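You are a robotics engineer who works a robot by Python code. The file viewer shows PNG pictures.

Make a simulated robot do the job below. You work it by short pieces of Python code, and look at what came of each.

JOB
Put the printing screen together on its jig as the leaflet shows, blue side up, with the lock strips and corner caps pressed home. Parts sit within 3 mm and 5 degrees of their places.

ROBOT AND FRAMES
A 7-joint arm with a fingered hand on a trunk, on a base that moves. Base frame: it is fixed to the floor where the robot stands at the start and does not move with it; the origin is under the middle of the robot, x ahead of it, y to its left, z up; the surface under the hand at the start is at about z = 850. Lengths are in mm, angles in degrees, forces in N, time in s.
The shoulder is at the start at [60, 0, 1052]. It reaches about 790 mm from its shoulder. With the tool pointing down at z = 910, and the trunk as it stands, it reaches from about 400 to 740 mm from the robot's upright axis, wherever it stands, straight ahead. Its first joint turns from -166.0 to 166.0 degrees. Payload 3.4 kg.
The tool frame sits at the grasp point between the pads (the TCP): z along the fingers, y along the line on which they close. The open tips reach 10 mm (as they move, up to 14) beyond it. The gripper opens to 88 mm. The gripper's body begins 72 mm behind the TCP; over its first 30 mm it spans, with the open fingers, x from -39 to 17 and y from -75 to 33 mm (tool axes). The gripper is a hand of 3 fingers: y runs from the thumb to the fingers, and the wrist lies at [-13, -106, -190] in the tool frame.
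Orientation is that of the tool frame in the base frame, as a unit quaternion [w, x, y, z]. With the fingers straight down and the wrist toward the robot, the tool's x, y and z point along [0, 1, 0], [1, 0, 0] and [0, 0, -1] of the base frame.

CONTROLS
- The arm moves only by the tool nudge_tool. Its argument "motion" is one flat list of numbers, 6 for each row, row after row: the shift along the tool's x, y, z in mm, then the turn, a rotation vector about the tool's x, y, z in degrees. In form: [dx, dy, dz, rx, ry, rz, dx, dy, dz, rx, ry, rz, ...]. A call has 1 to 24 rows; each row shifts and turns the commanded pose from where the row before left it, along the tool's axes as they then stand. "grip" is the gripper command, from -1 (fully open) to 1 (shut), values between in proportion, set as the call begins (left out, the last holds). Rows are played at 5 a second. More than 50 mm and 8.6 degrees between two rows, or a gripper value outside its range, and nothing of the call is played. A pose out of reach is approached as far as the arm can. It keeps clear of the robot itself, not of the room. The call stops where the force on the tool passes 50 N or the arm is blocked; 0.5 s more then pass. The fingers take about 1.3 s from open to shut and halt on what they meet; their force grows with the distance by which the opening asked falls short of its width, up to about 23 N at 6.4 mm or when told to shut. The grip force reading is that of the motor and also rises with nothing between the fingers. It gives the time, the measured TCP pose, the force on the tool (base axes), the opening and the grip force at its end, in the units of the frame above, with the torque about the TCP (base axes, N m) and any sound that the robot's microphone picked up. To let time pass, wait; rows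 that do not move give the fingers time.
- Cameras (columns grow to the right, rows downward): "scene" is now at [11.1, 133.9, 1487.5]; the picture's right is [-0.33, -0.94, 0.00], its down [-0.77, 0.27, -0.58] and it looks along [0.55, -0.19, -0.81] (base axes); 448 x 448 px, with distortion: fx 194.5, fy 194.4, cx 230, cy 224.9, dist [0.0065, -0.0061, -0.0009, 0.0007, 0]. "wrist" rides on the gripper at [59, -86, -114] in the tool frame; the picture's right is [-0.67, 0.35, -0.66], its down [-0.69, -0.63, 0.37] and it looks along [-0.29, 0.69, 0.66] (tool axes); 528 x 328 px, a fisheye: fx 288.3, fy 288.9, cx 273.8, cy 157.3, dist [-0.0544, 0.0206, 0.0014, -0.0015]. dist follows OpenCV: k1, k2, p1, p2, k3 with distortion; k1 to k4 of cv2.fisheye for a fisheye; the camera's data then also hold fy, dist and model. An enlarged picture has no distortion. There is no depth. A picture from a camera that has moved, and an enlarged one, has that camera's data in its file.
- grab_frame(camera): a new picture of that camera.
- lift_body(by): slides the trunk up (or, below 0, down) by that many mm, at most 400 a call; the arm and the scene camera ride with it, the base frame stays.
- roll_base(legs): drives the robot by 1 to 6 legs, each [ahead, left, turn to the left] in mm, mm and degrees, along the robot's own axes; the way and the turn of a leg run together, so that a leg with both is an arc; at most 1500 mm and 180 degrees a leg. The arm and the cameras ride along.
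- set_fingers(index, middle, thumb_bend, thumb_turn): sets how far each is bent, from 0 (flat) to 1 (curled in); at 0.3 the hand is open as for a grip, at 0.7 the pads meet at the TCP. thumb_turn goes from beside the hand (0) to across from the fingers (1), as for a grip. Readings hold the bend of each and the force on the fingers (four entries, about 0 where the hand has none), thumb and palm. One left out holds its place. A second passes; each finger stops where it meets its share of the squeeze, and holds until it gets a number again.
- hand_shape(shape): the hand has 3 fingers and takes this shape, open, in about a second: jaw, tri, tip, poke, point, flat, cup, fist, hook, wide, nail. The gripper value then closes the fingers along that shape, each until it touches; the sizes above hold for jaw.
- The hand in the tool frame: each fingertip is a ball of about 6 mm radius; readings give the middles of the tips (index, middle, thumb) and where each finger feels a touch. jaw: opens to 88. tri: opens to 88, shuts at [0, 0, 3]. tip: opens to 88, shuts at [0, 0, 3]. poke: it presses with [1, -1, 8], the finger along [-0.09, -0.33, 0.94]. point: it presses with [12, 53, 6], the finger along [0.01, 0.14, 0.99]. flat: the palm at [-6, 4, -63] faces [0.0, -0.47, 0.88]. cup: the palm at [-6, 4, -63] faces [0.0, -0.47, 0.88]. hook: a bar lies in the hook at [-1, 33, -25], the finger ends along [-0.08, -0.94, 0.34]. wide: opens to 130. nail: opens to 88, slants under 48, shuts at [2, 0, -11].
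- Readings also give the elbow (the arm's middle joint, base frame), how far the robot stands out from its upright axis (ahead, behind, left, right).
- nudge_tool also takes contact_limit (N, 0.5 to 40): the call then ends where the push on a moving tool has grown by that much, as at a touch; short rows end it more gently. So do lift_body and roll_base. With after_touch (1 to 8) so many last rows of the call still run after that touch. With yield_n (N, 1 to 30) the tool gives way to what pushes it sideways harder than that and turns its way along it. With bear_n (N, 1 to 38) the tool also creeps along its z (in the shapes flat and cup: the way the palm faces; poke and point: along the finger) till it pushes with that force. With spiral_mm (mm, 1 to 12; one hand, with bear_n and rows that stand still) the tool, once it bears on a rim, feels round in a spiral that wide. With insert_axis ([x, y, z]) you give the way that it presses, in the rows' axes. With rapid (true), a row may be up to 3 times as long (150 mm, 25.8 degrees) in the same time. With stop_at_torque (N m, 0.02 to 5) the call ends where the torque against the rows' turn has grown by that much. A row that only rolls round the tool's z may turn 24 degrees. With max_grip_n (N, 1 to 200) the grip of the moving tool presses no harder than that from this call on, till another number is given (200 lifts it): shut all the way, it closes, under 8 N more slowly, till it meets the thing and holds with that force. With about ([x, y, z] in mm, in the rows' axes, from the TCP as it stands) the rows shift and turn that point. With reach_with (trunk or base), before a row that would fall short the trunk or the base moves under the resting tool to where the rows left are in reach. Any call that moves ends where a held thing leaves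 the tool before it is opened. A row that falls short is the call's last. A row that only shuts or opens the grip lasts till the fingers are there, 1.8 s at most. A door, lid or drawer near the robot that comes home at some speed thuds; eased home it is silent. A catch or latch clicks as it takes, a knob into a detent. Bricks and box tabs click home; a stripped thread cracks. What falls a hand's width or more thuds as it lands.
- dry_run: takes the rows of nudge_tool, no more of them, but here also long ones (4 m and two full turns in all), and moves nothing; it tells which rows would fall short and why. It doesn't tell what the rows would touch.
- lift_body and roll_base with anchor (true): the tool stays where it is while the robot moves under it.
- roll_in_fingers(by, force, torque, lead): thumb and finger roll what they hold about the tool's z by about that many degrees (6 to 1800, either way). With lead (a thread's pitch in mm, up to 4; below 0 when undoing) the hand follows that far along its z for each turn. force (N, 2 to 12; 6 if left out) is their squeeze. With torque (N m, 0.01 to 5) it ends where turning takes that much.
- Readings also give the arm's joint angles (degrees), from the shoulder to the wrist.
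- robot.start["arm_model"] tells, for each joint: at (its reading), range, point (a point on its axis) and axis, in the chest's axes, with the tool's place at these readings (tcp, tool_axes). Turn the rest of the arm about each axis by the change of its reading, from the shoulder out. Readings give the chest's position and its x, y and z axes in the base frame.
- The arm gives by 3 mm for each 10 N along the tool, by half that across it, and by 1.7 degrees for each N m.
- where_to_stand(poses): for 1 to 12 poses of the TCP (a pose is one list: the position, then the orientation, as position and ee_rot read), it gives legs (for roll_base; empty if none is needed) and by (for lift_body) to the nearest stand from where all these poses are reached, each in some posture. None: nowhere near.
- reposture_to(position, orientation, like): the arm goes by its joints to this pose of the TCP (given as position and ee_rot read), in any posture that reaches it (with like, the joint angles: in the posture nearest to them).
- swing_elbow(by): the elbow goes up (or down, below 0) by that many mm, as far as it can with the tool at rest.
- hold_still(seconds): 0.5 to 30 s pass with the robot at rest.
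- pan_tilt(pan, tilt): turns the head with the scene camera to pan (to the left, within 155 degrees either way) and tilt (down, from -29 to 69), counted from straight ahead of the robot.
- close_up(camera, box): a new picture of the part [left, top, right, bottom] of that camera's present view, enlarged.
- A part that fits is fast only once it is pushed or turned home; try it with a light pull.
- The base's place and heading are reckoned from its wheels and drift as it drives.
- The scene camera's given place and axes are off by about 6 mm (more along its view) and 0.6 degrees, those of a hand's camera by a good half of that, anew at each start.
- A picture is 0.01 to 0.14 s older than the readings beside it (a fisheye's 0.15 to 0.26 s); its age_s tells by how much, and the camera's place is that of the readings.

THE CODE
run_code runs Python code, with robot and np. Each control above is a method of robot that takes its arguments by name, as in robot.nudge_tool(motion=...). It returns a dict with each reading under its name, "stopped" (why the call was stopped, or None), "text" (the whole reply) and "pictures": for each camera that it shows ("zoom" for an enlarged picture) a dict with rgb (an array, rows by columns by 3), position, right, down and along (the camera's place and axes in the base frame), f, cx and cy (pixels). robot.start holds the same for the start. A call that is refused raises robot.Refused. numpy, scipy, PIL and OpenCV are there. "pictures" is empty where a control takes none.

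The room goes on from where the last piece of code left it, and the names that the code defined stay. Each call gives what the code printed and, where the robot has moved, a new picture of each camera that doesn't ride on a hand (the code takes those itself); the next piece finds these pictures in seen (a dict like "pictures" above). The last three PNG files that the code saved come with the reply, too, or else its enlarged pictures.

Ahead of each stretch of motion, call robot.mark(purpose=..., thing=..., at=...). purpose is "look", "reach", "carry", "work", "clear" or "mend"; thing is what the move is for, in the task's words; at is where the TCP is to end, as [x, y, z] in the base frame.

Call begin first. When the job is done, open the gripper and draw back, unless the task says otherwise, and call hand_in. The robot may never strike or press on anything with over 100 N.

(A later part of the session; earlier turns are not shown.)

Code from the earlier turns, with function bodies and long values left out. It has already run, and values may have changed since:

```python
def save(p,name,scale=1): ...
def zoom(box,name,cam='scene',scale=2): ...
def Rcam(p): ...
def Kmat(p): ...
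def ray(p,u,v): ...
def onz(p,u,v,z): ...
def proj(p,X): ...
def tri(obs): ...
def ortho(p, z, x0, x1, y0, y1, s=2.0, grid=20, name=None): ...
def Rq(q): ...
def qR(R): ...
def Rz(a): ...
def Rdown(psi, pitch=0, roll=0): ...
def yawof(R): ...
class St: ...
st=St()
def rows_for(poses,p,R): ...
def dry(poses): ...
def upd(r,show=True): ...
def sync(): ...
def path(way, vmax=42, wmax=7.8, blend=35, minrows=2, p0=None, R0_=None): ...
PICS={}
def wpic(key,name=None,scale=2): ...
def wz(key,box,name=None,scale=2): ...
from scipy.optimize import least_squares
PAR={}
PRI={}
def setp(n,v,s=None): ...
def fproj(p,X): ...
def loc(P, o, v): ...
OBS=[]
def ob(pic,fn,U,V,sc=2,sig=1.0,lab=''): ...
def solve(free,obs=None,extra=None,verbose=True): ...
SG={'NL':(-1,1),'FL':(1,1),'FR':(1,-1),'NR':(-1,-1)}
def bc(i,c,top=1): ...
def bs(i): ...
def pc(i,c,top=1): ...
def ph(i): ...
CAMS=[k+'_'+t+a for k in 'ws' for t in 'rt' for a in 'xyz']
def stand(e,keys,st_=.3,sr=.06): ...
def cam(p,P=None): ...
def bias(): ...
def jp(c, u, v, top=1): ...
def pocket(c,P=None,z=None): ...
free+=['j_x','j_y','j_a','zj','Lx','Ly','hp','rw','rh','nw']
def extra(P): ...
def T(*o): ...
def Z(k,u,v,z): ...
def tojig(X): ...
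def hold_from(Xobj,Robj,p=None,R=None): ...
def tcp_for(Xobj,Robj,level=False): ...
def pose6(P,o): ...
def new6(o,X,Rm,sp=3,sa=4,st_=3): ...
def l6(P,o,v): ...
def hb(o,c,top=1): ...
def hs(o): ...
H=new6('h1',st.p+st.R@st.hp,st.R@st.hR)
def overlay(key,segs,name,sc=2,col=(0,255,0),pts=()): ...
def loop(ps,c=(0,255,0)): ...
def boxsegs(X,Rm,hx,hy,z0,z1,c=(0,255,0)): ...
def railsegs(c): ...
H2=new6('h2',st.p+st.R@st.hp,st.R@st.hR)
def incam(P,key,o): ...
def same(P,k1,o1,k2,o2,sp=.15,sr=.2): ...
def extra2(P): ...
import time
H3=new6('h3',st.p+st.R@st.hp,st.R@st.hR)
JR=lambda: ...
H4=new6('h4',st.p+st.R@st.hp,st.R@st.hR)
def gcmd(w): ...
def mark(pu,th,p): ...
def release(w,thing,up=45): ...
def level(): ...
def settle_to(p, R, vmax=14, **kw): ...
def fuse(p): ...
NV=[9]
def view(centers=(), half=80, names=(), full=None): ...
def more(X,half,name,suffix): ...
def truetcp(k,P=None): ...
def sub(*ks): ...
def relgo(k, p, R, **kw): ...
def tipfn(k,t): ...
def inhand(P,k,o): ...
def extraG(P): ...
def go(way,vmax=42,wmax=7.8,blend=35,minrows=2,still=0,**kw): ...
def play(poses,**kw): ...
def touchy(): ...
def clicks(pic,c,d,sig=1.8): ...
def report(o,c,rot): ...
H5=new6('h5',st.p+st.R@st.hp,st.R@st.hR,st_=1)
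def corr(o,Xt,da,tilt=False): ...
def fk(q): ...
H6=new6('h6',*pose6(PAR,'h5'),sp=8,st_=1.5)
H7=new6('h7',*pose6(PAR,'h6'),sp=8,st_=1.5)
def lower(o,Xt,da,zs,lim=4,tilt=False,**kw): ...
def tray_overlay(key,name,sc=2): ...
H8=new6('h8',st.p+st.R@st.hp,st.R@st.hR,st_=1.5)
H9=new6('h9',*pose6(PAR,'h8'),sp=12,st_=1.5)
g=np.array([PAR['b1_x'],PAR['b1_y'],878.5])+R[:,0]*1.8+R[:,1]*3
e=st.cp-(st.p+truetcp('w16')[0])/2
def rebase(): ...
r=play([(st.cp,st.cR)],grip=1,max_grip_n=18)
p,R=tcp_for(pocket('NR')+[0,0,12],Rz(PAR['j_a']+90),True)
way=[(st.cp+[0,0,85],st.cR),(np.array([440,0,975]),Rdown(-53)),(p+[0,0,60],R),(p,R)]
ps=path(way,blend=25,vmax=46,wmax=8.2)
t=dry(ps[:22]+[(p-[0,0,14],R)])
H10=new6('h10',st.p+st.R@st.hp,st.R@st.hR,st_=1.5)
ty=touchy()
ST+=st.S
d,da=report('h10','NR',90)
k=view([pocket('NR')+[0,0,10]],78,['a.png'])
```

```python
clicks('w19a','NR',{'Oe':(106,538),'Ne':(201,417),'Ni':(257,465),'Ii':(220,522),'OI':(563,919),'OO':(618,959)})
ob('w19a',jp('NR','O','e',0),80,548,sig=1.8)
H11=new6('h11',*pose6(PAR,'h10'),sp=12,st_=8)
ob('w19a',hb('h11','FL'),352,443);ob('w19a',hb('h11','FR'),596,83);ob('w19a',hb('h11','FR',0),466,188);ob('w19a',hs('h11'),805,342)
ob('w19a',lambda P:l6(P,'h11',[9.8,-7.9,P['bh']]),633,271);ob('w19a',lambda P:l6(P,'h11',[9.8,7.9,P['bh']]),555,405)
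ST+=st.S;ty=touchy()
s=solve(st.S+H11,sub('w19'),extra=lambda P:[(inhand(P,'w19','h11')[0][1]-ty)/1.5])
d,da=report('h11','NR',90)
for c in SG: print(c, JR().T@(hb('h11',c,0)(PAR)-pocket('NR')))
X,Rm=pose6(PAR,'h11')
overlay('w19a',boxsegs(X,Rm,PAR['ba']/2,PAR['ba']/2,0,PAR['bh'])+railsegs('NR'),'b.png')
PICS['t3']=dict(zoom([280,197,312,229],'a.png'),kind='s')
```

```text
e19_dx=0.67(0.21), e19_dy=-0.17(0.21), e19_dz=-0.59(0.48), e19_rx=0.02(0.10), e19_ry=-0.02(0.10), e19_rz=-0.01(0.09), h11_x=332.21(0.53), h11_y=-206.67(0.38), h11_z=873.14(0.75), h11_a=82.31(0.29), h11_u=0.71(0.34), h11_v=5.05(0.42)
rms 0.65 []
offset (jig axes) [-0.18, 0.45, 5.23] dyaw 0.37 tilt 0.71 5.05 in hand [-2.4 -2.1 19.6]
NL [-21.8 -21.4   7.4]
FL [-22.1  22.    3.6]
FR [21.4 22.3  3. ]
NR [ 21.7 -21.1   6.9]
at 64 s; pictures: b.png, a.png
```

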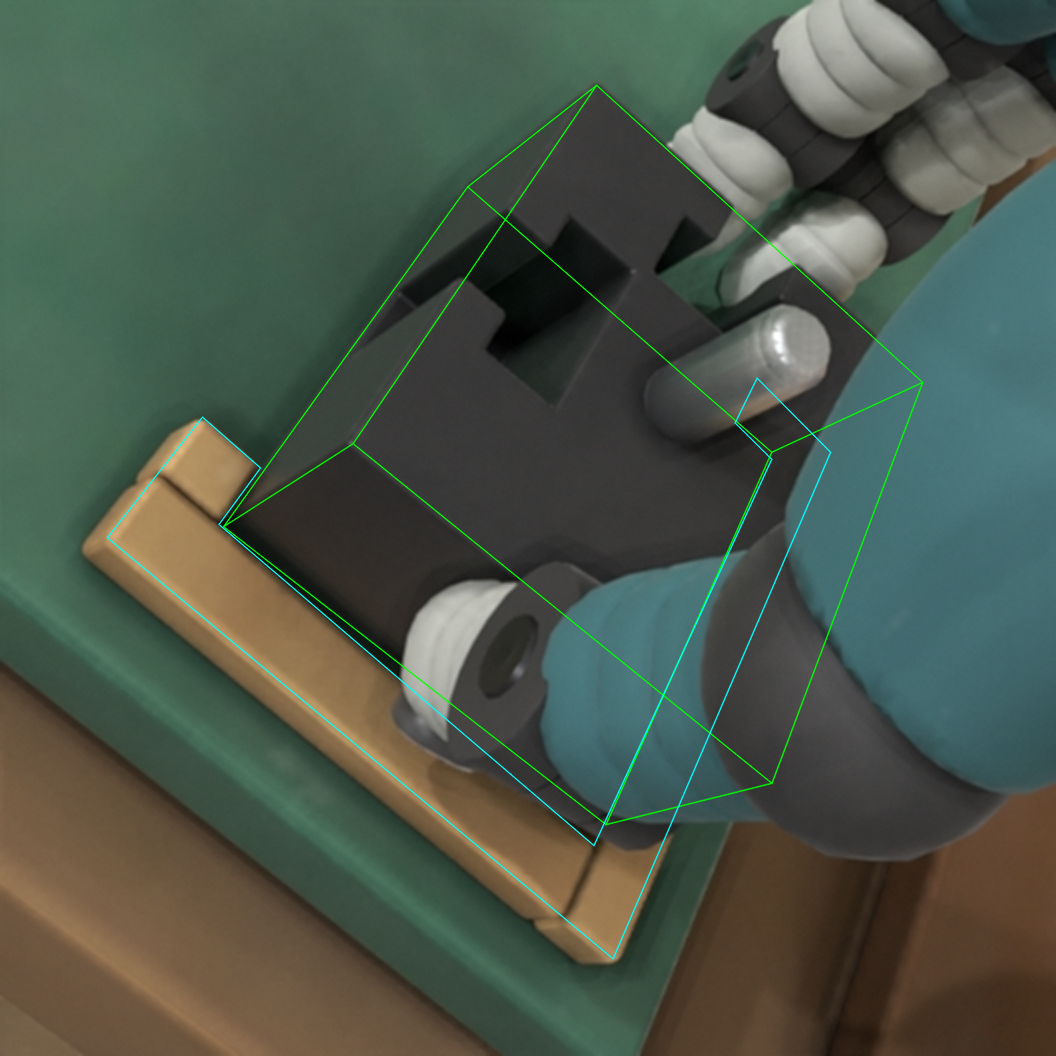

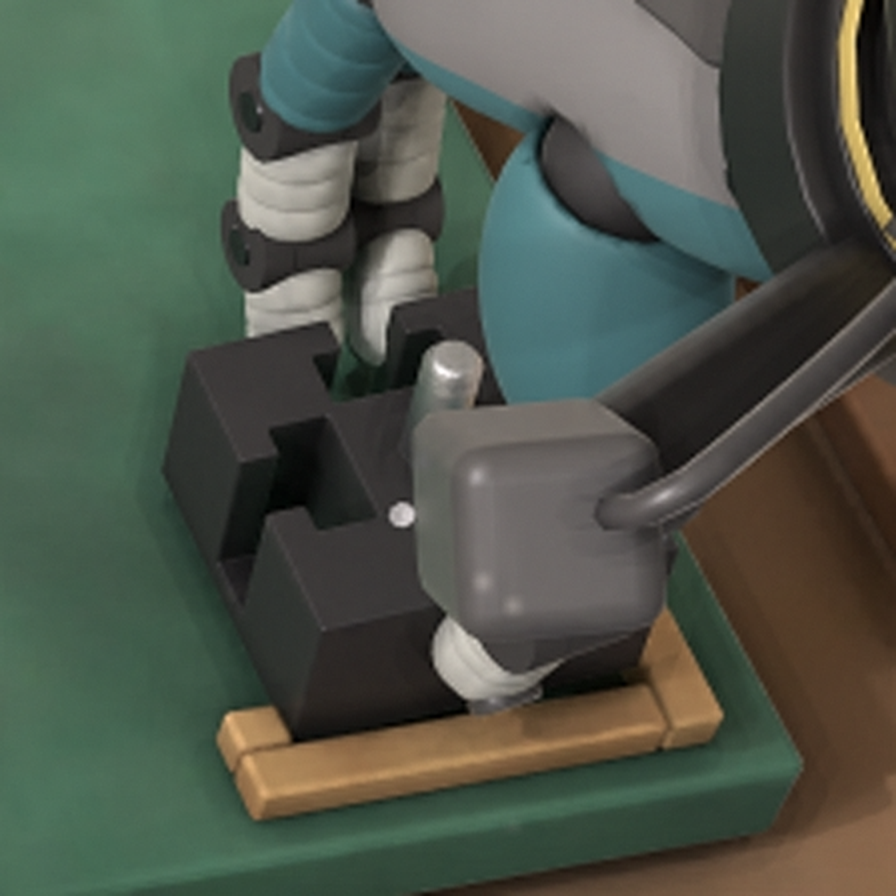

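```python
p0=st.cp+JR()@[-1.3,.2,0]; R=Rz(-.3)@st.cR; st.e0=st.cp-truetcp(st.k)[0]
r=play([(p0+[0,0,-z],R) for z in (-.8,1,3,5,7)],contact_limit=6)
k=view([pocket('NR')+[0,0,10]],78,['a.png'])
print(truetcp(k)[0])
```

```text
t 66.1 stop: stopped in row 5: the force on the tool changed by as much as was asked; the commanded pose now lies on the row's line, as far along as the tool got | p [ 332.8 -204.5  887.8] yaw -7.0 tz [ 0.1 -0.2] | F [-0.7, -0.2, 2.2] T [-0.01, 0.01, 0.01] w 35.5 g 18.5 | cmd-meas [ 2.   1.5 -0.7]
    ['touch: [[5.2, 20.8, 2.4], [-9.4, 20.7, 3.4], [1.0, -22.9, 3.2]]', "joints allow a turn about the tool's z of: [240.0, -190.0]", "stopped in row 5: the force on the tool changed by as much as was asked; the commanded pose now lies on the row's line, as far along as the tool got"]
view ['w20', 'w20a']
[ 333.3 -205.2  888. ]
at 66 s; pictures: scene, a.png
```

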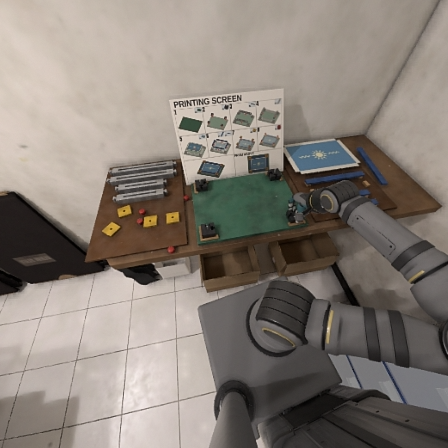

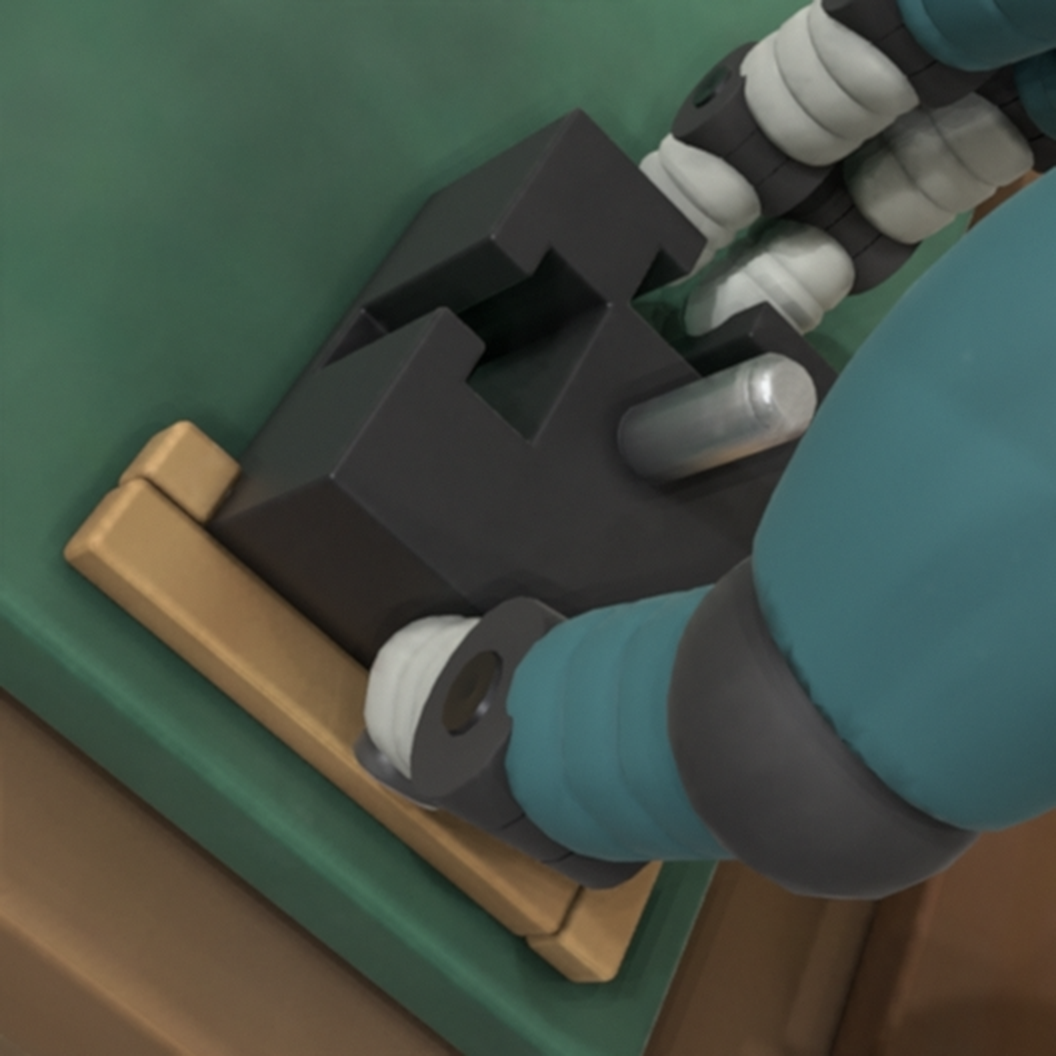

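```python
PICS['t4']=dict(zoom([148,156,186,194],'a.png'),kind='s')
for nm,(x,y,L) in {'A':(790,265,255),'B':(742,275,255),'C':(690,280,175),'D':(640,290,175)}.items():
    setp(nm+'_x',x);setp(nm+'_y',y);setp(nm+'_a',-8)
setp('LL',255,5);setp('LS',175,5);setp('BW',30,4);setp('BH',24,4);setp('GL',200,20);setp('GS',120,20);setp('GW',8,3)
BL={'A':'LL','B':'LL','C':'LS','D':'LS'};GLn={'A':'GL','B':'GL','C':'GS','D':'GS'}
def barc(b,c,top=1): return lambda P: loc(P,b,[SG[c][0]*P['BW']/2,SG[c][1]*P[BL[b]]/2,P['zt']+top*P['BH']])
def grv(b,c): return lambda P: loc(P,b,[SG[c][0]*P['GW']/2,SG[c][1]*P[GLn[b]]/2,P['zt']+P['BH']])
for b,d in {'A':[(103,313),(702,236),(704,280),(97,358)],'B':[(85,398),(705,316),(707,362),(76,447)],'C':[(166,477),(610,415),(610,465),(158,530)],'D':[(147,576),(608,510),(608,565),(137,634)]}.items():
    for c,uv in zip(('FL','FR','NR','NL'),d): ob('t2',barc(b,c),*uv,lab=b+c)
for b,c,uv in [('B','NL',(99,486)),('B','NR',(720,398)),('C','NR',(623,501)),('D','NL',(163,669)),('D','NR',(624,601))]: ob('t2',barc(b,c,0),*uv,lab=b+c+'0')
for b,d in {'A':[(164,322),(643,259),(644,269),(162,333)],'B':[(146,408),(643,341),(644,351),(144,420)],'C':[(230,486),(544,443),(545,454),(228,498)],'D':[(212,587),(540,539),(541,551),(211,600)]}.items():
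    for c,uv in zip(('FL','FR','NR','NL'),d): ob('t2',grv(b,c),*uv,lab='g'+b+c)
for i,uv in {1:(702,798),2:(479,834),3:(221,735)}.items(): ob('t2',ph(i),*uv,lab=f'h{i}')
for c,uv in {'NL':(172,800),'FL':(151,718),'FR':(273,677),'NR':(297,757)}.items(): ob('t2',pc(3,c),*uv,lab='p3'+c)
for c,uv in {'NL':(641,857),'FL':(639,761),'FR':(762,743),'NR':(768,838)}.items(): ob('t2',pc(1,c),*uv,lab='p1'+c)
S_T2=stand('et2',['t2','t4'],1.0,.08)
BARS=[f'{b}_{c}' for b in 'ABCD' for c in 'xya']+['LL','LS','BW','BH','GL','GS','GW']
s=solve(BARS+S_T2+['p3_x','p3_y','p3_a'],[o for o in OBS if o[0]=='t2' or o[5] in('h3','p3NL','p3FL','p3FR','p3NR')])
for b in 'ABCD': print(b,tojig([PAR[b+'_x'],PAR[b+'_y'],0]))
print(st.last['text'])
print('base corners',[(z,Z('z3',135,880,z),Z('z3',765,643,z)) for z in (200,250,300,350,400)])
print('box bottom',Z('z3',212,785,0),Z('z3',575,712,0))
```

```text
A_x=793.31(1.20), A_y=268.56(0.57), A_a=-8.26(0.28), B_x=737.69(0.97), B_y=276.26(0.49), B_a=-8.18(0.23), C_x=682.23(0.90), C_y=284.19(0.46), C_a=-8.01(0.32), D_x=626.42(0.76), D_y=292.17(0.41), D_a=-8.11(0.28), LL=255.23(0.73), LS=174.78(0.58), BW=30.36(0.60), BH=20.46(0.52), GL=203.43(0.71), GS=123.32(0.60), GW=6.97(0.61), et2_dx=-0.17(0.68), et2_dy=0.12(0.29), et2_dz=0.31(0.74), et2_rx=0.01(0.07), et2_ry=0.00(0.08), et2_rz=0.00(0.07), p3_x=573.22(0.43), p3_y=356.77(0.33), p3_a=8.27(0.66)
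rms 0.53 []
A [279.6 385.7   0. ]
B [223.4 385.5   0. ]
C [167.4 385.6   0. ]
D [111.  385.7   0. ]
time: 66.1
position: [332.8, -204.5, 887.8]
ee_rot: [0.002, 0.749, 0.663, -0.001]
contact_force: [-0.7, -0.2, 2.2]
torque: [-0.01, 0.01, 0.01]
gripper_width: 35.5
grasp_force: 18.5
shape: jaw
bend: [0.54, 0.53, 0.55, 1.0]
finger forces: [11.3, 6.1, 0.1, 0.1, 17.6, 0.0]
fingertips: [[3.0, 24.5, 2.8], [-8.5, 24.1, 4.2], [1.3, -27.0, 3.1]]
touch: [[5.2, 20.8, 2.4], [-9.4, 20.7, 3.4], [1.0, -22.9, 3.2]]
joint angles: [-44.0, -64.5, -73.4, 135.9, -68.1, 46.2, 12.0]
elbow: [-83.3, -184.4, 1105.4]
joints allow a turn about the tool's z of: [240.0, -190.0]
trunk travel left (down, up): [-455.0, 135.0]
robot x, y, heading: [0.6, -2.2, -0.2]
stands out: [386.0, 245.0, 238.0, 271.0]
chest position: [-2.1, -0.2, 982.4]
chest axes: [[1.0, 0.0, 0.0011], [0.0, 1.0, 0.0], [-0.0011, 0.0, 1.0]]
head pan, tilt: [-19.3, 54.3]
stopped in row 5: the force on the tool changed by as much as was asked; the commanded pose now lies on the row's line, as far along as the tool got
base corners [(200, array([351. , 246.2, 200. ]), array([ 359.2, -343.4,  200. ])), (250, array([337.8, 241.7, 250. ]), array([ 345.6, -324.9,  250. ])), (300, array([324.5, 237.3, 300. ]), array([ 332.1, -306.3,  300. ])), (350, array([311.3, 232.8, 350. ]), array([ 318.5, -287.8,  350. ])), (400, array([298. , 228.4, 400. ]), array([ 304.9, -269.2,  400. ]))]
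box bottom [465.7 170.1   0. ] [ 412.8 -200.4    0. ]
at 66 s; pictures: a.png
```

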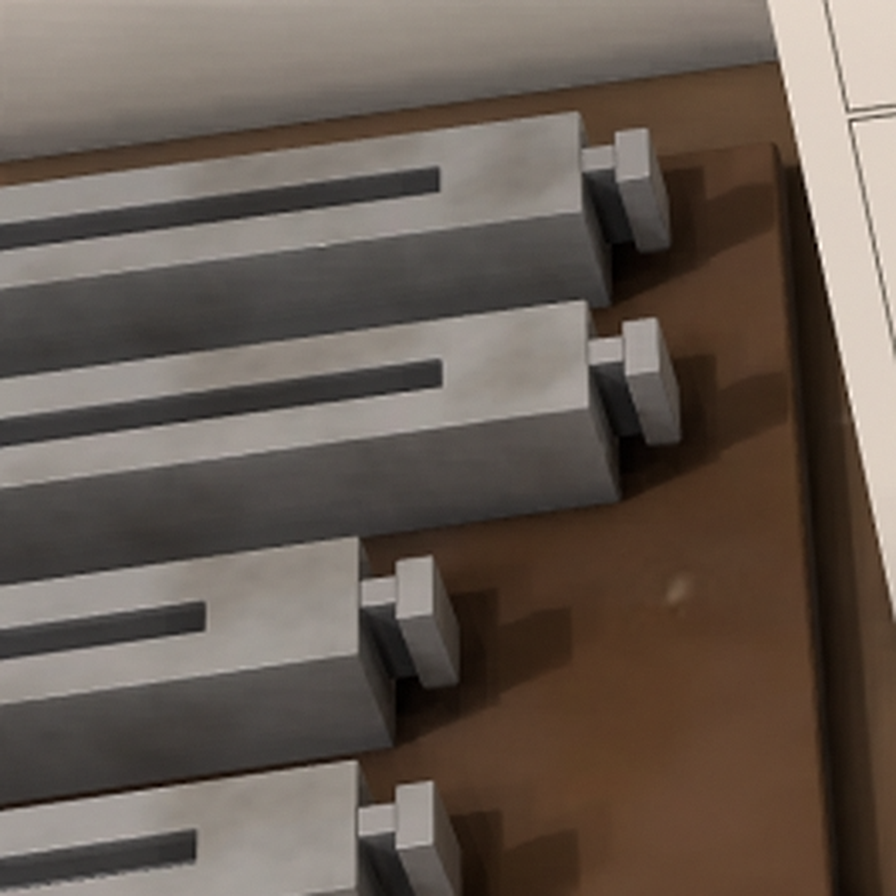

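```python
PICS['f1']=dict(zoom([70,235,230,395],'a.png'),kind='s');PICS['f2']=dict(zoom([240,225,400,385],'b.png'),kind='s')
Rj=Rdown(-8.1)
def pose(p,R): return [float(x) for x in p]+qR(R)
cand=[pose([797,268,877],Rj),pose([797,268,950],Rj),pose([357,-59,886],Rj),pose([575,-90,886],Rj),pose([483,72,886],Rdown(-98)),pose([441,-225,886],Rdown(-98)),pose([629,292,877],Rj)]
print(robot.where_to_stand(poses=cand))
```

```text
{'stopped': None, 'text': 'legs: [[225.0, 375.0, 0.0], [0.0, 0.0, -15.0]]\nby: -100.0', 'legs': [[225.0, 375.0, 0.0], [0.0, 0.0, -15.0]], 'by': -100.0, 'pictures': {}}
at 66 s; pictures: scene, a.png, b.png
```

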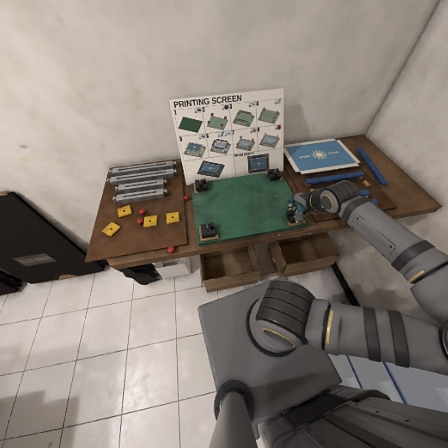

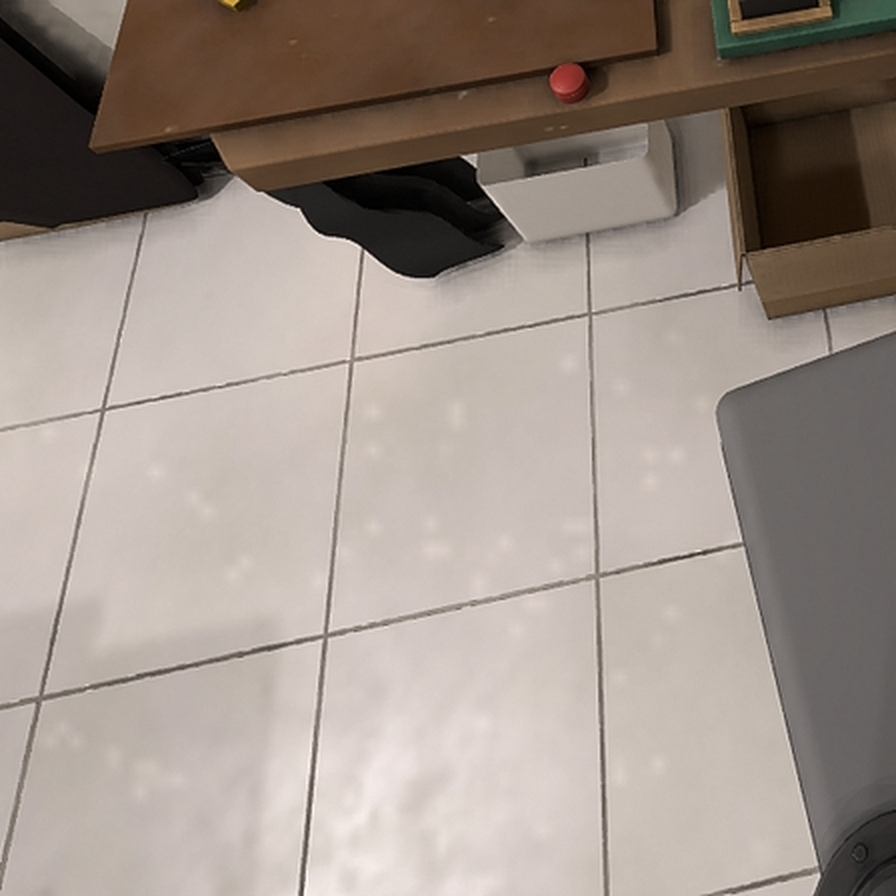

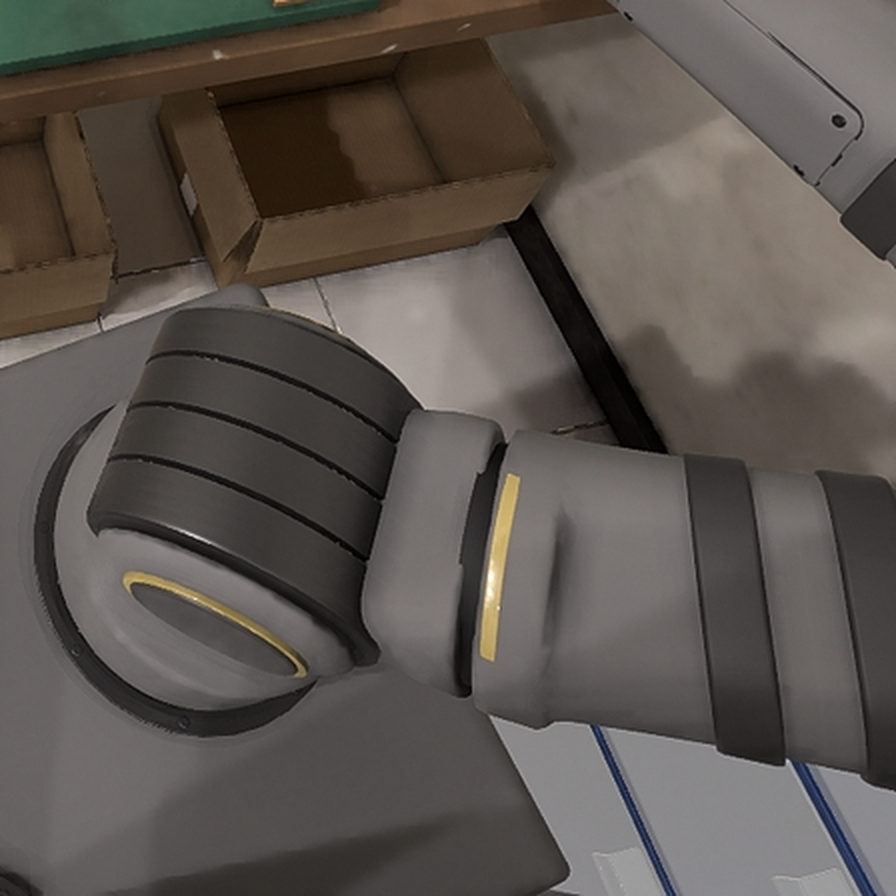

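```python
rebase()
release(56,'corner block')
Rj=Rdown(-8.1)
mark('reach','long bar',[740,276,877])
way=[(st.cp+[0,0,70],Rj),(np.array([545,70,985]),Rj)]
t=dry(way);assert t.startswith('every'),t
go(way,blend=25,grip=gcmd(47))
r=robot.roll_base(legs=[[90,190,0]]);upd(r);print(r['text'])
```

```text
t 67.3 stop: None | p [ 332.6 -205.1  888.7] yaw -7.1 tz [-0.  -0.2] | F [-0.4, -0.5, -0.2] T [0.02, -0.02, 0.05] w 54.2 g 0.0 | cmd-meas [ 0.7 -0.1 -0.7]
    ['mean force: [-0.06, -0.16, 0.91]', "joints allow a turn about the tool's z of: [240.0, -190.0]"]
t 70.5 stop: None | p [546.8  70.5 986.3] yaw -8.4 tz [0. 0.] | F [0.0, -0.2, -0.1] T [0.03, 0.04, -0.04] w 44.8 g 0.0 | cmd-meas [-1.8 -0.5 -1.3]
    ["joints allow a turn about the tool's z of: [70.0, -120.0]"]
t 72.2 stop: None | p [637.1 261.6 985. ] yaw -8.4 tz [0.  0.2] | F [0.2, 0.2, -0.5] T [-0.02, 0.02, 0.01] w 44.8 g 0.1 | cmd-meas [ -92.1 -191.6    0. ]
time: 72.2
position: [637.1, 261.6, 985.0]
ee_rot: [-0.001, 0.757, 0.654, 0.001]
contact_force: [0.2, 0.2, -0.5]
torque: [-0.02, 0.02, 0.01]
gripper_width: 44.8
grasp_force: 0.1
shape: jaw
bend: [0.5, 0.5, 0.5, 1.0]
finger forces: [0.0, 0.0, 0.1, 0.0, 0.0, 0.1]
fingertips: [[5.1, 29.6, 3.0], [-9.0, 28.3, 2.7], [0.2, -28.4, 4.4]]
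joint angles: [-130.5, -25.5, -105.0, 96.8, -53.8, 50.6, 51.4]
elbow: [254.6, 118.0, 1213.4]
trunk travel left (down, up): [-455.0, 135.0]
robot x, y, heading: [92.2, 190.1, 0.4]
stands out: [601.0, 268.0, 275.0, 275.0]
chest position: [90.9, 192.2, 981.7]
chest axes: [[1.0, 0.0011, 0.0005], [-0.0011, 1.0, 0.0], [-0.0005, 0.0, 1.0]]
head pan, tilt: [-19.3, 54.3]
at 72 s; pictures: scene
```

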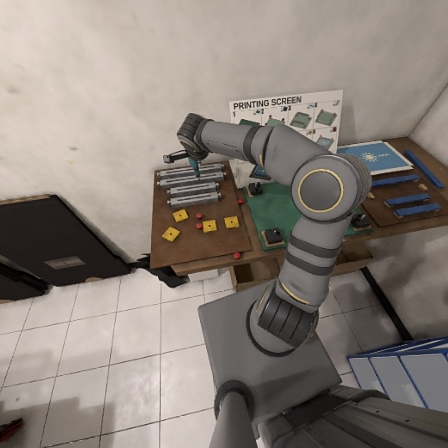

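```python
sync(); st.cR=Rdown(-8.3)
class Track(dict):
    def __init__(s,*a): super().__init__(*a); s.used=set()
    def __getitem__(s,k): s.used.add(k); return dict.__getitem__(s,k)
def solve(free,obs=None,extra=None,verbose=True,show=None):
    obs=OBS if obs is None else obs; free=list(dict.fromkeys(free))
    groups={}
    for o in obs: groups.setdefault(o[0],[]).append(o)
    def gres(P,pic):
        g=groups[pic]; X=np.array([o[1](P) for o in g]); uv=fproj(cam(PICS[pic],P),X)
        out=[]
        for o,q in zip(g,uv):
            d=(q-[o[2],o[3]])/o[4]
            out+= list(d) if len(o)<7 else [d@o[6],0]
        return np.array(out)
    blocks=[(lambda P,pic=pic:gres(P,pic)) for pic in groups]
    if extra: blocks+=[(lambda P,e=e:np.array(e(P),float)) for e in (extra if isinstance(extra,list) else [extra])]
    deps=[];sizes=[]
    for b in blocks:
        P=Track(PAR);r=b(P);deps.append([i for i,n in enumerate(free) if n in P.used]);sizes.append(len(r))
    pr=[(i,)+PRI[n] for i,n in enumerate(free) if n in PRI]; off=np.r_[0,np.cumsum(sizes)]
    def mk(x): P=dict(PAR);P.update(zip(free,x));return P
    def res(x):
        P=mk(x);return np.concatenate([b(P) for b in blocks]+[np.array([(x[i]-m)/s for i,m,s in pr])])
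    def jac(x):
        J=np.zeros((off[-1]+len(pr),len(x)));P=mk(x)
        for b,dp,o0,o1 in zip(blocks,deps,off[:-1],off[1:]):
            if not dp: continue
            r0=b(P)
            for i in dp:
                P[free[i]]=x[i]+1e-4;J[o0:o1,i]=(b(P)-r0)/1e-4;P[free[i]]=x[i]
        for j,(i,m,s) in enumerate(pr): J[off[-1]+j,i]=1/s
        return J
    s=least_squares(res,np.array([PAR[n] for n in free]),jac,loss='soft_l1',f_scale=2.0,max_nfev=40,xtol=1e-7,ftol=1e-6)
    PAR.update(zip(free,map(float,s.x)))
    try: sd=np.sqrt(np.diag(np.linalg.inv(s.jac.T@s.jac)))
    except Exception: sd=np.zeros(len(free))
    if verbose:
        import re
        print(', '.join('%s=%.2f(%.2f)'%(n,PAR[n],e) for n,e in zip(free,sd) if (n in show if show is not None else not re.match(r'e\w+_r',n))))
        ob_=[o for g in groups.values() for o in g];rr=s.fun[:2*len(ob_)].reshape(-1,2); print('rms',np.sqrt((rr**2).mean()).round(2),[(o[0],o[5],np.round(e,1).tolist()) for o,e in zip(ob_,rr) if np.hypot(*e)>2.7])
    return s
ALLH=H+H2+H3+H4+H5+H6+H7+H8+H9+H10+H11
ex=[lambda P:same(P,'w4a','h1','w5a','h2'),lambda P:same(P,'w5a','h2','w6a','h3',.3,.5),lambda P:same(P,'w6a','h3','w7a','h4',.3,.5),lambda P:same(P,'w9a','h5','w10a','h6',.3,.5),lambda P:same(P,'w15a','h8','w16a','h9',.4,1)]
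for k_,o_,y_ in (('w4a','h1',-3.4),('w5a','h2',-3.7),('w6a','h3',-4.1),('w7a','h4',-4.0),('w9a','h5',-1.1),('w10a','h6',-1.2),('w11a','h7',-1.1),('w18a','h10',-1.0),('w19a','h11',-1.05)): ex.append(lambda P,k_=k_,o_=o_,y_=y_:[(inhand(P,k_,o_)[0][1]-y_)/.4])
ex.append(lambda P:[(P['h4_z']-P['zj']-.3)/.3,(P['h9_z']-P['zj']-.3)/.3,(P['h6_z']-P['zj']-P['rh']-.2)/.3,(hb('h11','NR',0)(P)[2]-P['zj']-P['rh'])/.3])
for n in ALLH:
    if n[-1] in 'xyz': PRI[n]=(PAR[n],10)
PRI['e4_dz']=(2,1.5);PRI['e8_dz']=(1,1.5)
main=free+['b6_x','b6_y','b6_a']+BARS
t0=time.time();s=solve(main+ST+S_T2+ALLH,extra=ex,show=CAMS+['zt','ba','bh','sh','pa','pt','j_x','j_y','j_a','zj','Lx','Ly','hp','rw','rh','nw','LL','LS','BW','BH']);print(time.time()-t0)
print(np.std([PAR[n] for n in ST if '_d' in n]),np.std([PAR[n] for n in ST if '_r' in n]))
k=view([[742,276,878],[590,60,890],[500,230,865]],[110,50,60],['a.png','b.png','c.png'])
```

```text
w_rx=0.18(0.09), w_ry=-0.10(0.10), w_rz=0.35(0.07), w_tx=1.62(0.44), w_ty=1.22(0.36), w_tz=4.19(0.49), s_rx=0.16(0.09), s_ry=0.80(0.09), s_rz=-0.44(0.04), s_tx=0.89(1.33), s_ty=2.79(1.30), s_tz=5.59(0.79), zt=858.55(0.59), ba=43.51(0.09), bh=23.87(0.12), sh=17.46(0.10), pa=43.82(0.12), pt=7.34(0.17), j_x=462.27(0.24), j_y=-73.98(0.24), j_a=-8.12(0.05), zj=868.46(0.57), Lx=220.18(0.31), Ly=299.79(0.29), hp=22.72(0.07), rw=6.61(0.06), rh=4.88(0.21), nw=5.93(0.11), LL=255.19(0.88), LS=174.73(0.65), BW=30.36(0.61), BH=20.45(0.52)
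rms 0.57 []
6.351170539855957
0.7913866708249688 0.023504454441628093
Traceback (most recent call last):
  File "code52", line 54, in <module>
    k=view([[742,276,878],[590,60,890],[500,230,865]],[110,50,60],['a.png','b.png','c.png'])
  File "code27", line 22, in view
    p=dict(robot.close_up(camera='wrist',box=[int(t) for t in b])['pictures']['zoom']);p['tp']=st.p.copy();p['tR']=st.R.copy();PICS[k+'abcdefg'[i]]=fuse(p);ks.append(k+'abcdefg'[i])
           ~~~~~~~~~~~~~~^^^^^^^^^^^^^^^^^^^^^^^^^^^^^^^^^^^^^^^^
Refused: 332 is not a number from 0 to 328
at 72 s; pictures: a.png, b.png
```

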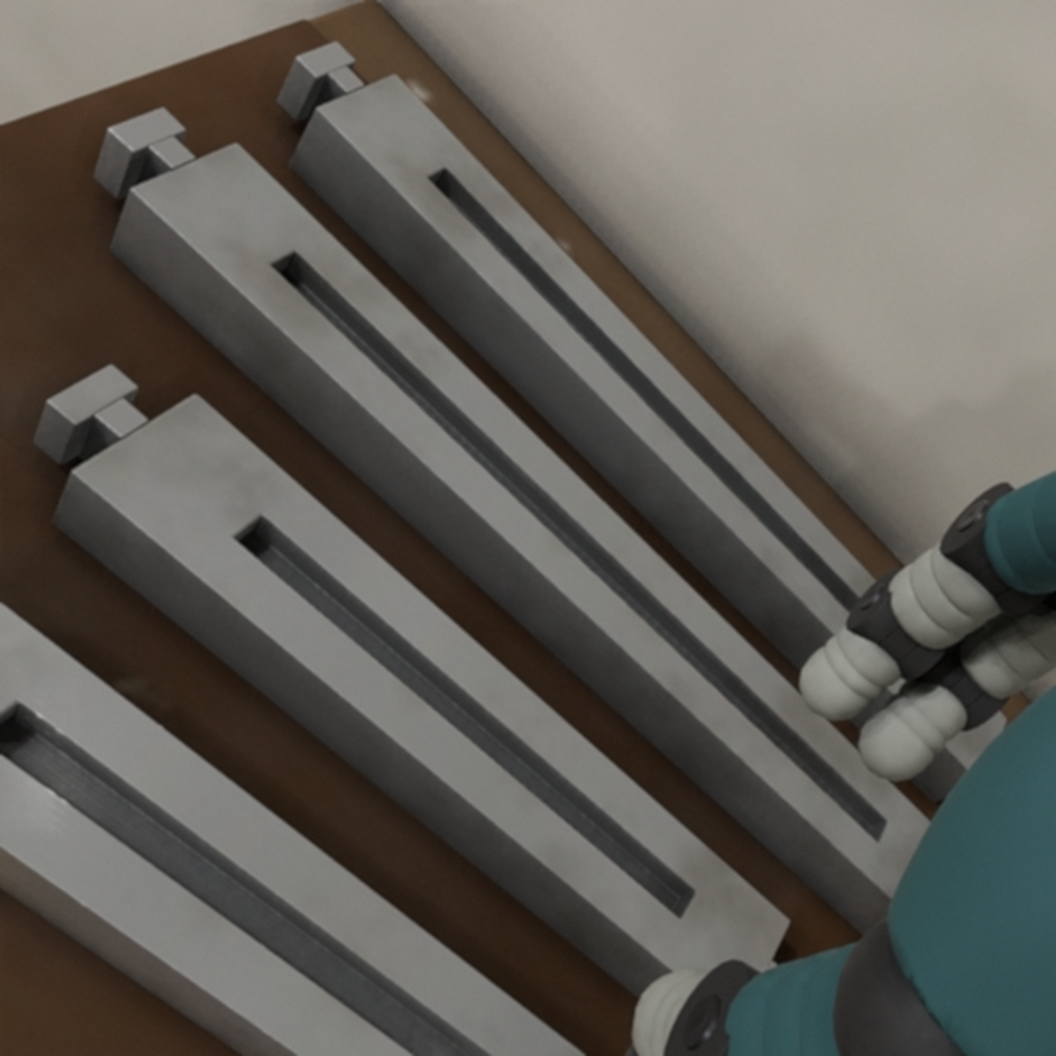

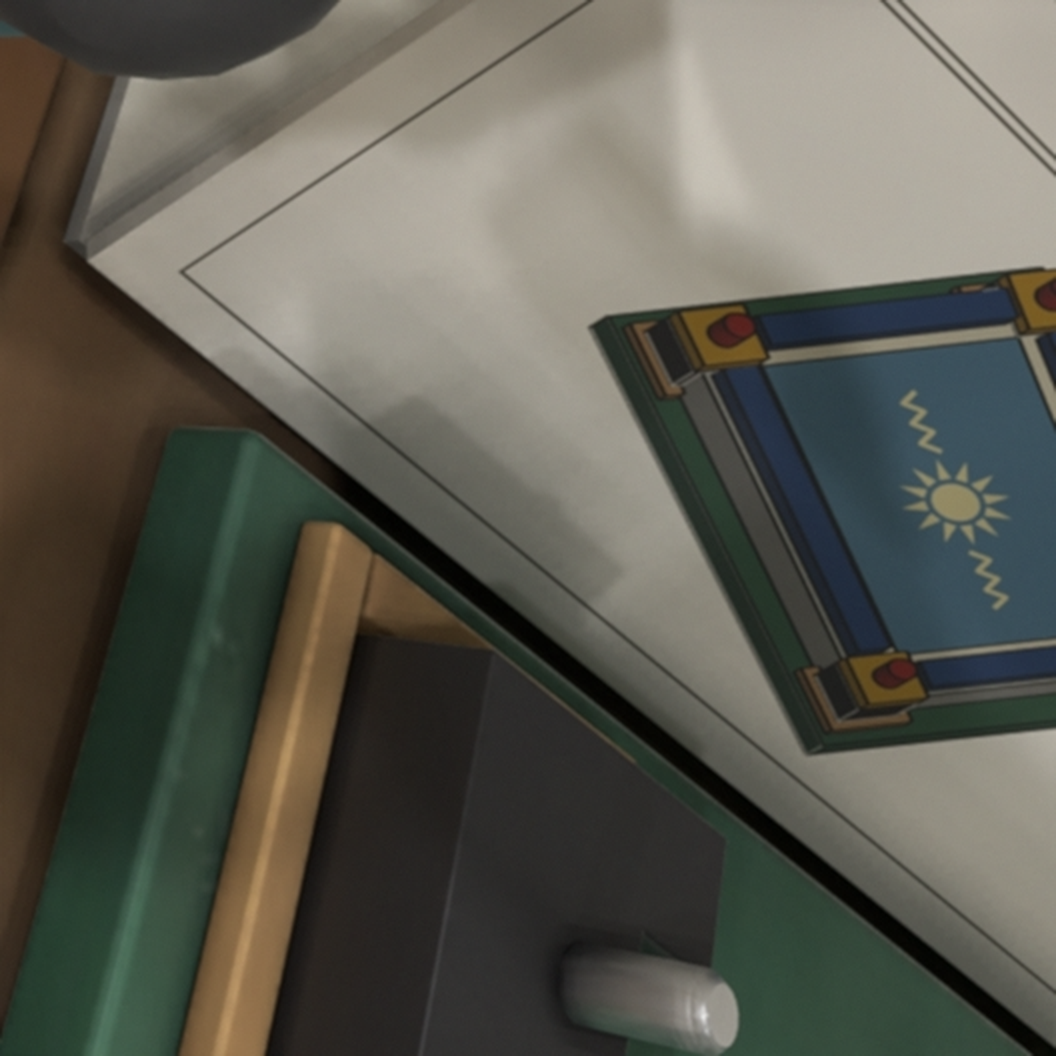

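```python
st.k='w21';st.e='e21';st.S=stand('e21',['w21','w21a','w21b'],.8,.08)
for n,s_ in (('dx',6),('dy',6),('rz',1)): PRI['e21_'+n]=(0,s_)
setp('TN',7,1);setp('TL',6,1.5);setp('TW',14.5,1.5);setp('TT',6,1);setp('TZ',0,1);setp('TB',4,3)
def ten(P,b,end,what,side,top=1):
    L=P[BL[b]]/2
    y,w={'out':(L+P['TL']+P['TT'],P['TW']),'in':(L+P['TL'],P['TW']),'nh':(L+P['TL'],P['TN']),'nb':(L,P['TN'])}[what]
    return [side*w/2,end*y,P['BH']+P['TZ'] if top else P['TB']]
def tenc(b,end,what,side,top=1): return lambda P: loc(P,b,np.array(ten(P,b,end,what,side,top))+[0,0,P['zt']])
k='w21a'
for b,d in {'A':[(319,109),(394,73),(290,162),(428,179),(443,168),(297,57),(337,41),(355,62),(315,79)],'B':[(133,191),(235,143),(110,247),(272,265),(294,253),(107,128),(163,107),(186,131),(130,155)],'C':[(72,472),(197,393),(53,522),(233,536),(260,516),(47,402),(113,364),(138,387),(71,426)]}.items():
    for fn,uv in zip([barc(b,'NL'),barc(b,'FL'),barc(b,'NL',0),grv(b,'NL'),grv(b,'FL'),tenc(b,1,'out',-1),tenc(b,1,'out',1),tenc(b,1,'in',1),tenc(b,1,'in',-1)],d): ob(k,fn,*uv,lab=b)
for fn,uv in [(grv('B','FR'),(887,821)),(grv('B','NR'),(877,841)),(grv('C','FR'),(695,890)),(grv('C','NR'),(681,917)),(barc('C','FR'),(790,920)),(grv('D','FL'),(16,704)),
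 (tenc('B',1,'nb',-1),(168,171)),(tenc('B',1,'nb',1),(193,160)),(tenc('B',1,'nh',-1),(148,148)),(tenc('B',1,'nh',1),(172,137)),(tenc('B',1,'out',-1,0),(93,175)),
 (tenc('C',1,'nb',-1),(119,438)),(tenc('C',1,'nb',1),(148,419)),(tenc('C',1,'nh',-1),(94,414)),(tenc('C',1,'nh',1),(124,397)),(tenc('C',1,'out',-1,0),(33,441))]: ob(k,fn,*uv,lab='x')
ROT={'NL':0,'FL':-90,'FR':180,'NR':90}
for c in SG:
    p=pocket(c);setp('k'+c+'_x',p[0],.5);setp('k'+c+'_y',p[1],.5);setp('k'+c+'_a',PAR['j_a']+ROT[c],.6)
def kb(c,x,y,z=None): return lambda P: loc(P,'k'+c,[x,y,P['zj']+(P['bh'] if z is None else z)])
def kc(c,cc,top=1): return lambda P: loc(P,'k'+c,[SG[cc][0]*P['ba']/2,SG[cc][1]*P['ba']/2,P['zj']+top*P['bh']])
def ks(c): return lambda P: loc(P,'k'+c,[0,0,P['zj']+P['bh']+P['sh']])
KB=lambda *cs:['k'+c+'_'+a for c in cs for a in 'xya']
ob('w21b',jp('FL','O','O'),336,522,sig=3);ob('w21b',kc('FL','NL'),495,652,sig=2);ob('w21b',kc('FL','FL'),727,838,sig=2);ob('w21b',ks('FL'),717,1013,sig=2)
TEN=['TN','TL','TW','TT','TZ','TB']
s=solve(BARS+TEN+S_T2+st.S+KB('FL'),[o for o in OBS if o[0] in('t2','w21a','w21b')],show=BARS+TEN+st.S+KB('FL'))
PICS['t5']=dict(zoom([195,175,305,265],'a.png'),kind='s')
sg=sum([boxsegs(loc(PAR,'k'+c,[0,0,PAR['zj']]),Rz(PAR['k'+c+'_a']),PAR['ba']/2,PAR['ba']/2,0,PAR['bh']) for c in SG],[])+sum([boxsegs(loc(PAR,f'p{i}',[0,0,PAR['zt']]),Rz(PAR[f'p{i}_a']),PAR['pa']/2,PAR['pa']/2,0,PAR['pt'],(255,0,255)) for i in (1,2)],[])
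overlay('t5',sg,'a.png')
```

```text
A_x=793.56(0.82), A_y=268.13(0.41), A_a=-8.30(0.22), B_x=737.85(0.62), B_y=276.04(0.36), B_a=-8.15(0.15), C_x=682.38(0.54), C_y=284.00(0.33), C_a=-8.11(0.15), D_x=626.47(0.54), D_y=291.95(0.33), D_a=-8.18(0.25), LL=255.40(0.52), LS=175.13(0.42), BW=29.78(0.33), BH=20.74(0.32), GL=203.38(0.48), GS=123.44(0.40), GW=7.20(0.30), TN=6.94(0.35), TL=6.35(0.17), TW=15.14(0.29), TT=6.05(0.18), TZ=-0.05(0.26), TB=5.69(0.65), e21_dx=0.59(0.42), e21_dy=1.50(0.44), e21_dz=-0.89(0.39), e21_rx=-0.01(0.07), e21_ry=0.03(0.08), e21_rz=-0.14(0.11), kFL_x=592.09(0.40), kFL_y=58.92(0.43), kFL_a=-98.30(0.45)
rms 0.58 []
at 72 s; pictures: a.png
```

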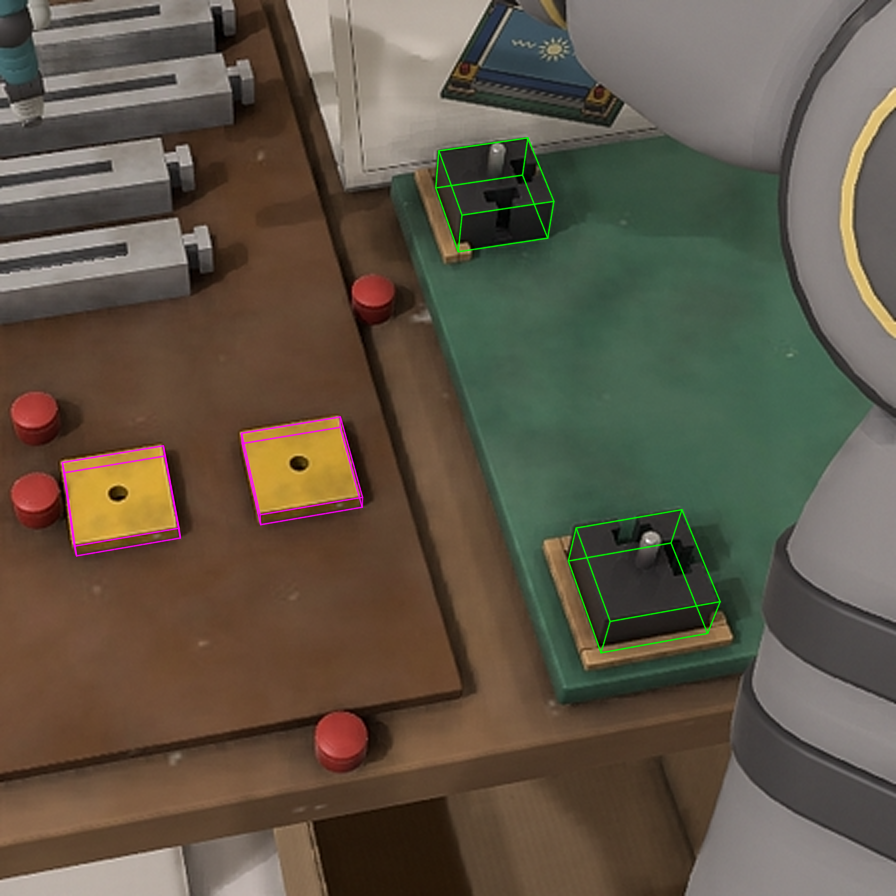

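```python
EP=np.array([.3,1.0,0]);SP=.8;SR=.07
def view(centers=(),half=80,names=(),full=None):
    k='w%d'%NV[0]; e='e%d'%NV[0]; NV[0]+=1
    W=fuse(wpic(k,full)); st.k=k; st.e=e; st.S=stand(e,[k],SP,SR)
    for a,v in zip('xyz',EP): setp(e+'_d'+a,v,SP)
    for i,X in enumerate(centers):
        more(X,half[i] if hasattr(half,'__len__') else half,names[i] if i<len(names) else None,'abcdefg'[i])
    print('view',k); return k
def more(X,half,name,suffix):
    k=st.k;c=proj(cam(PICS[k]),X)[0] if len(X)==3 else np.array(X,float); c=np.clip(c,[10,10],[518,318])
    b=[max(c[0]-half,0),max(c[1]-half,0),min(c[0]+half,528),min(c[1]+half,328)]
    p=dict(robot.close_up(camera='wrist',box=[int(t) for t in b])['pictures']['zoom']);p['tp']=st.p.copy();p['tR']=st.R.copy();p['stand']=st.e;PICS[k+suffix]=fuse(p)
    if name: save(p,name,2)
def barsegs(X,Rm,b,c=(0,255,0)):
    L=PAR[BL[b]]/2;sg=boxsegs(X,Rm,PAR['BW']/2,L,0,PAR['BH'],c)
    for e in(1,-1):
        sg+=loop([X+Rm@np.array(ten(PAR,b,e,w,sd)) for w,sd in(('nb',-1),('nh',-1),('in',-1),('out',-1),('out',1),('in',1),('nh',1),('nb',1))],c)
    sg+=loop([X+Rm@np.array([sx*PAR['GW']/2,sy*PAR[GLn[b]]/2,PAR['BH']]) for sx,sy in SG.values()],c)
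    return sg
def traybar(b): return barsegs(loc(PAR,b,[0,0,PAR['zt']]),Rz(PAR[b+'_a']),b)
rebase();st.cR=Rdown(yawof(truetcp(st.k)[1]))
R=Rdown(PAR['B_a']); g=np.array([PAR['B_x'],PAR['B_y'],873.5])+R[:,0]*.5+R[:,1]*1.5
way=[(g+[-8,0,75],R),(g+[0,0,28],R)]
far=loc(PAR,'j',[110,0,0])+[0,0,883.5]
t=dry(way+[(g,R),(g+[0,0,70],R),(np.array([610,230,950]),R),(far+[0,0,60],R),(far,R)]);print(t[:400]);assert t.startswith('every')
mark('reach','long bar',g)
go(way,blend=25,still=1,grip=gcmd(42))
k=view([loc(PAR,'B',[0,30,875])],120)
overlay(k+'a',traybar('B')+traybar('A')+traybar('C'),'a.png');print(truetcp(k)[0]-g)
```

```text
every row is in reach
fingertips at the last pose, as now bent (base frame): [[600.0, -89.0, 880.0], [597.0, -102.0, 880.0], [542.0, -86.0, 880.0]]
t 74.1 stop: None | p [738.  277.8 902.2] yaw -7.9 tz [-0.1  0.1] | F [0.3, -0.1, 0.1] T [-0.01, -0.01, -0.01] w 39.5 g 0.0 | cmd-meas [ 1.4 -1.5 -0.7]
    ["joints allow a turn about the tool's z of: [30.0, -70.0]"]
view w22
[-0.9  2.  28.5]
at 74 s; pictures: scene, a.png
```

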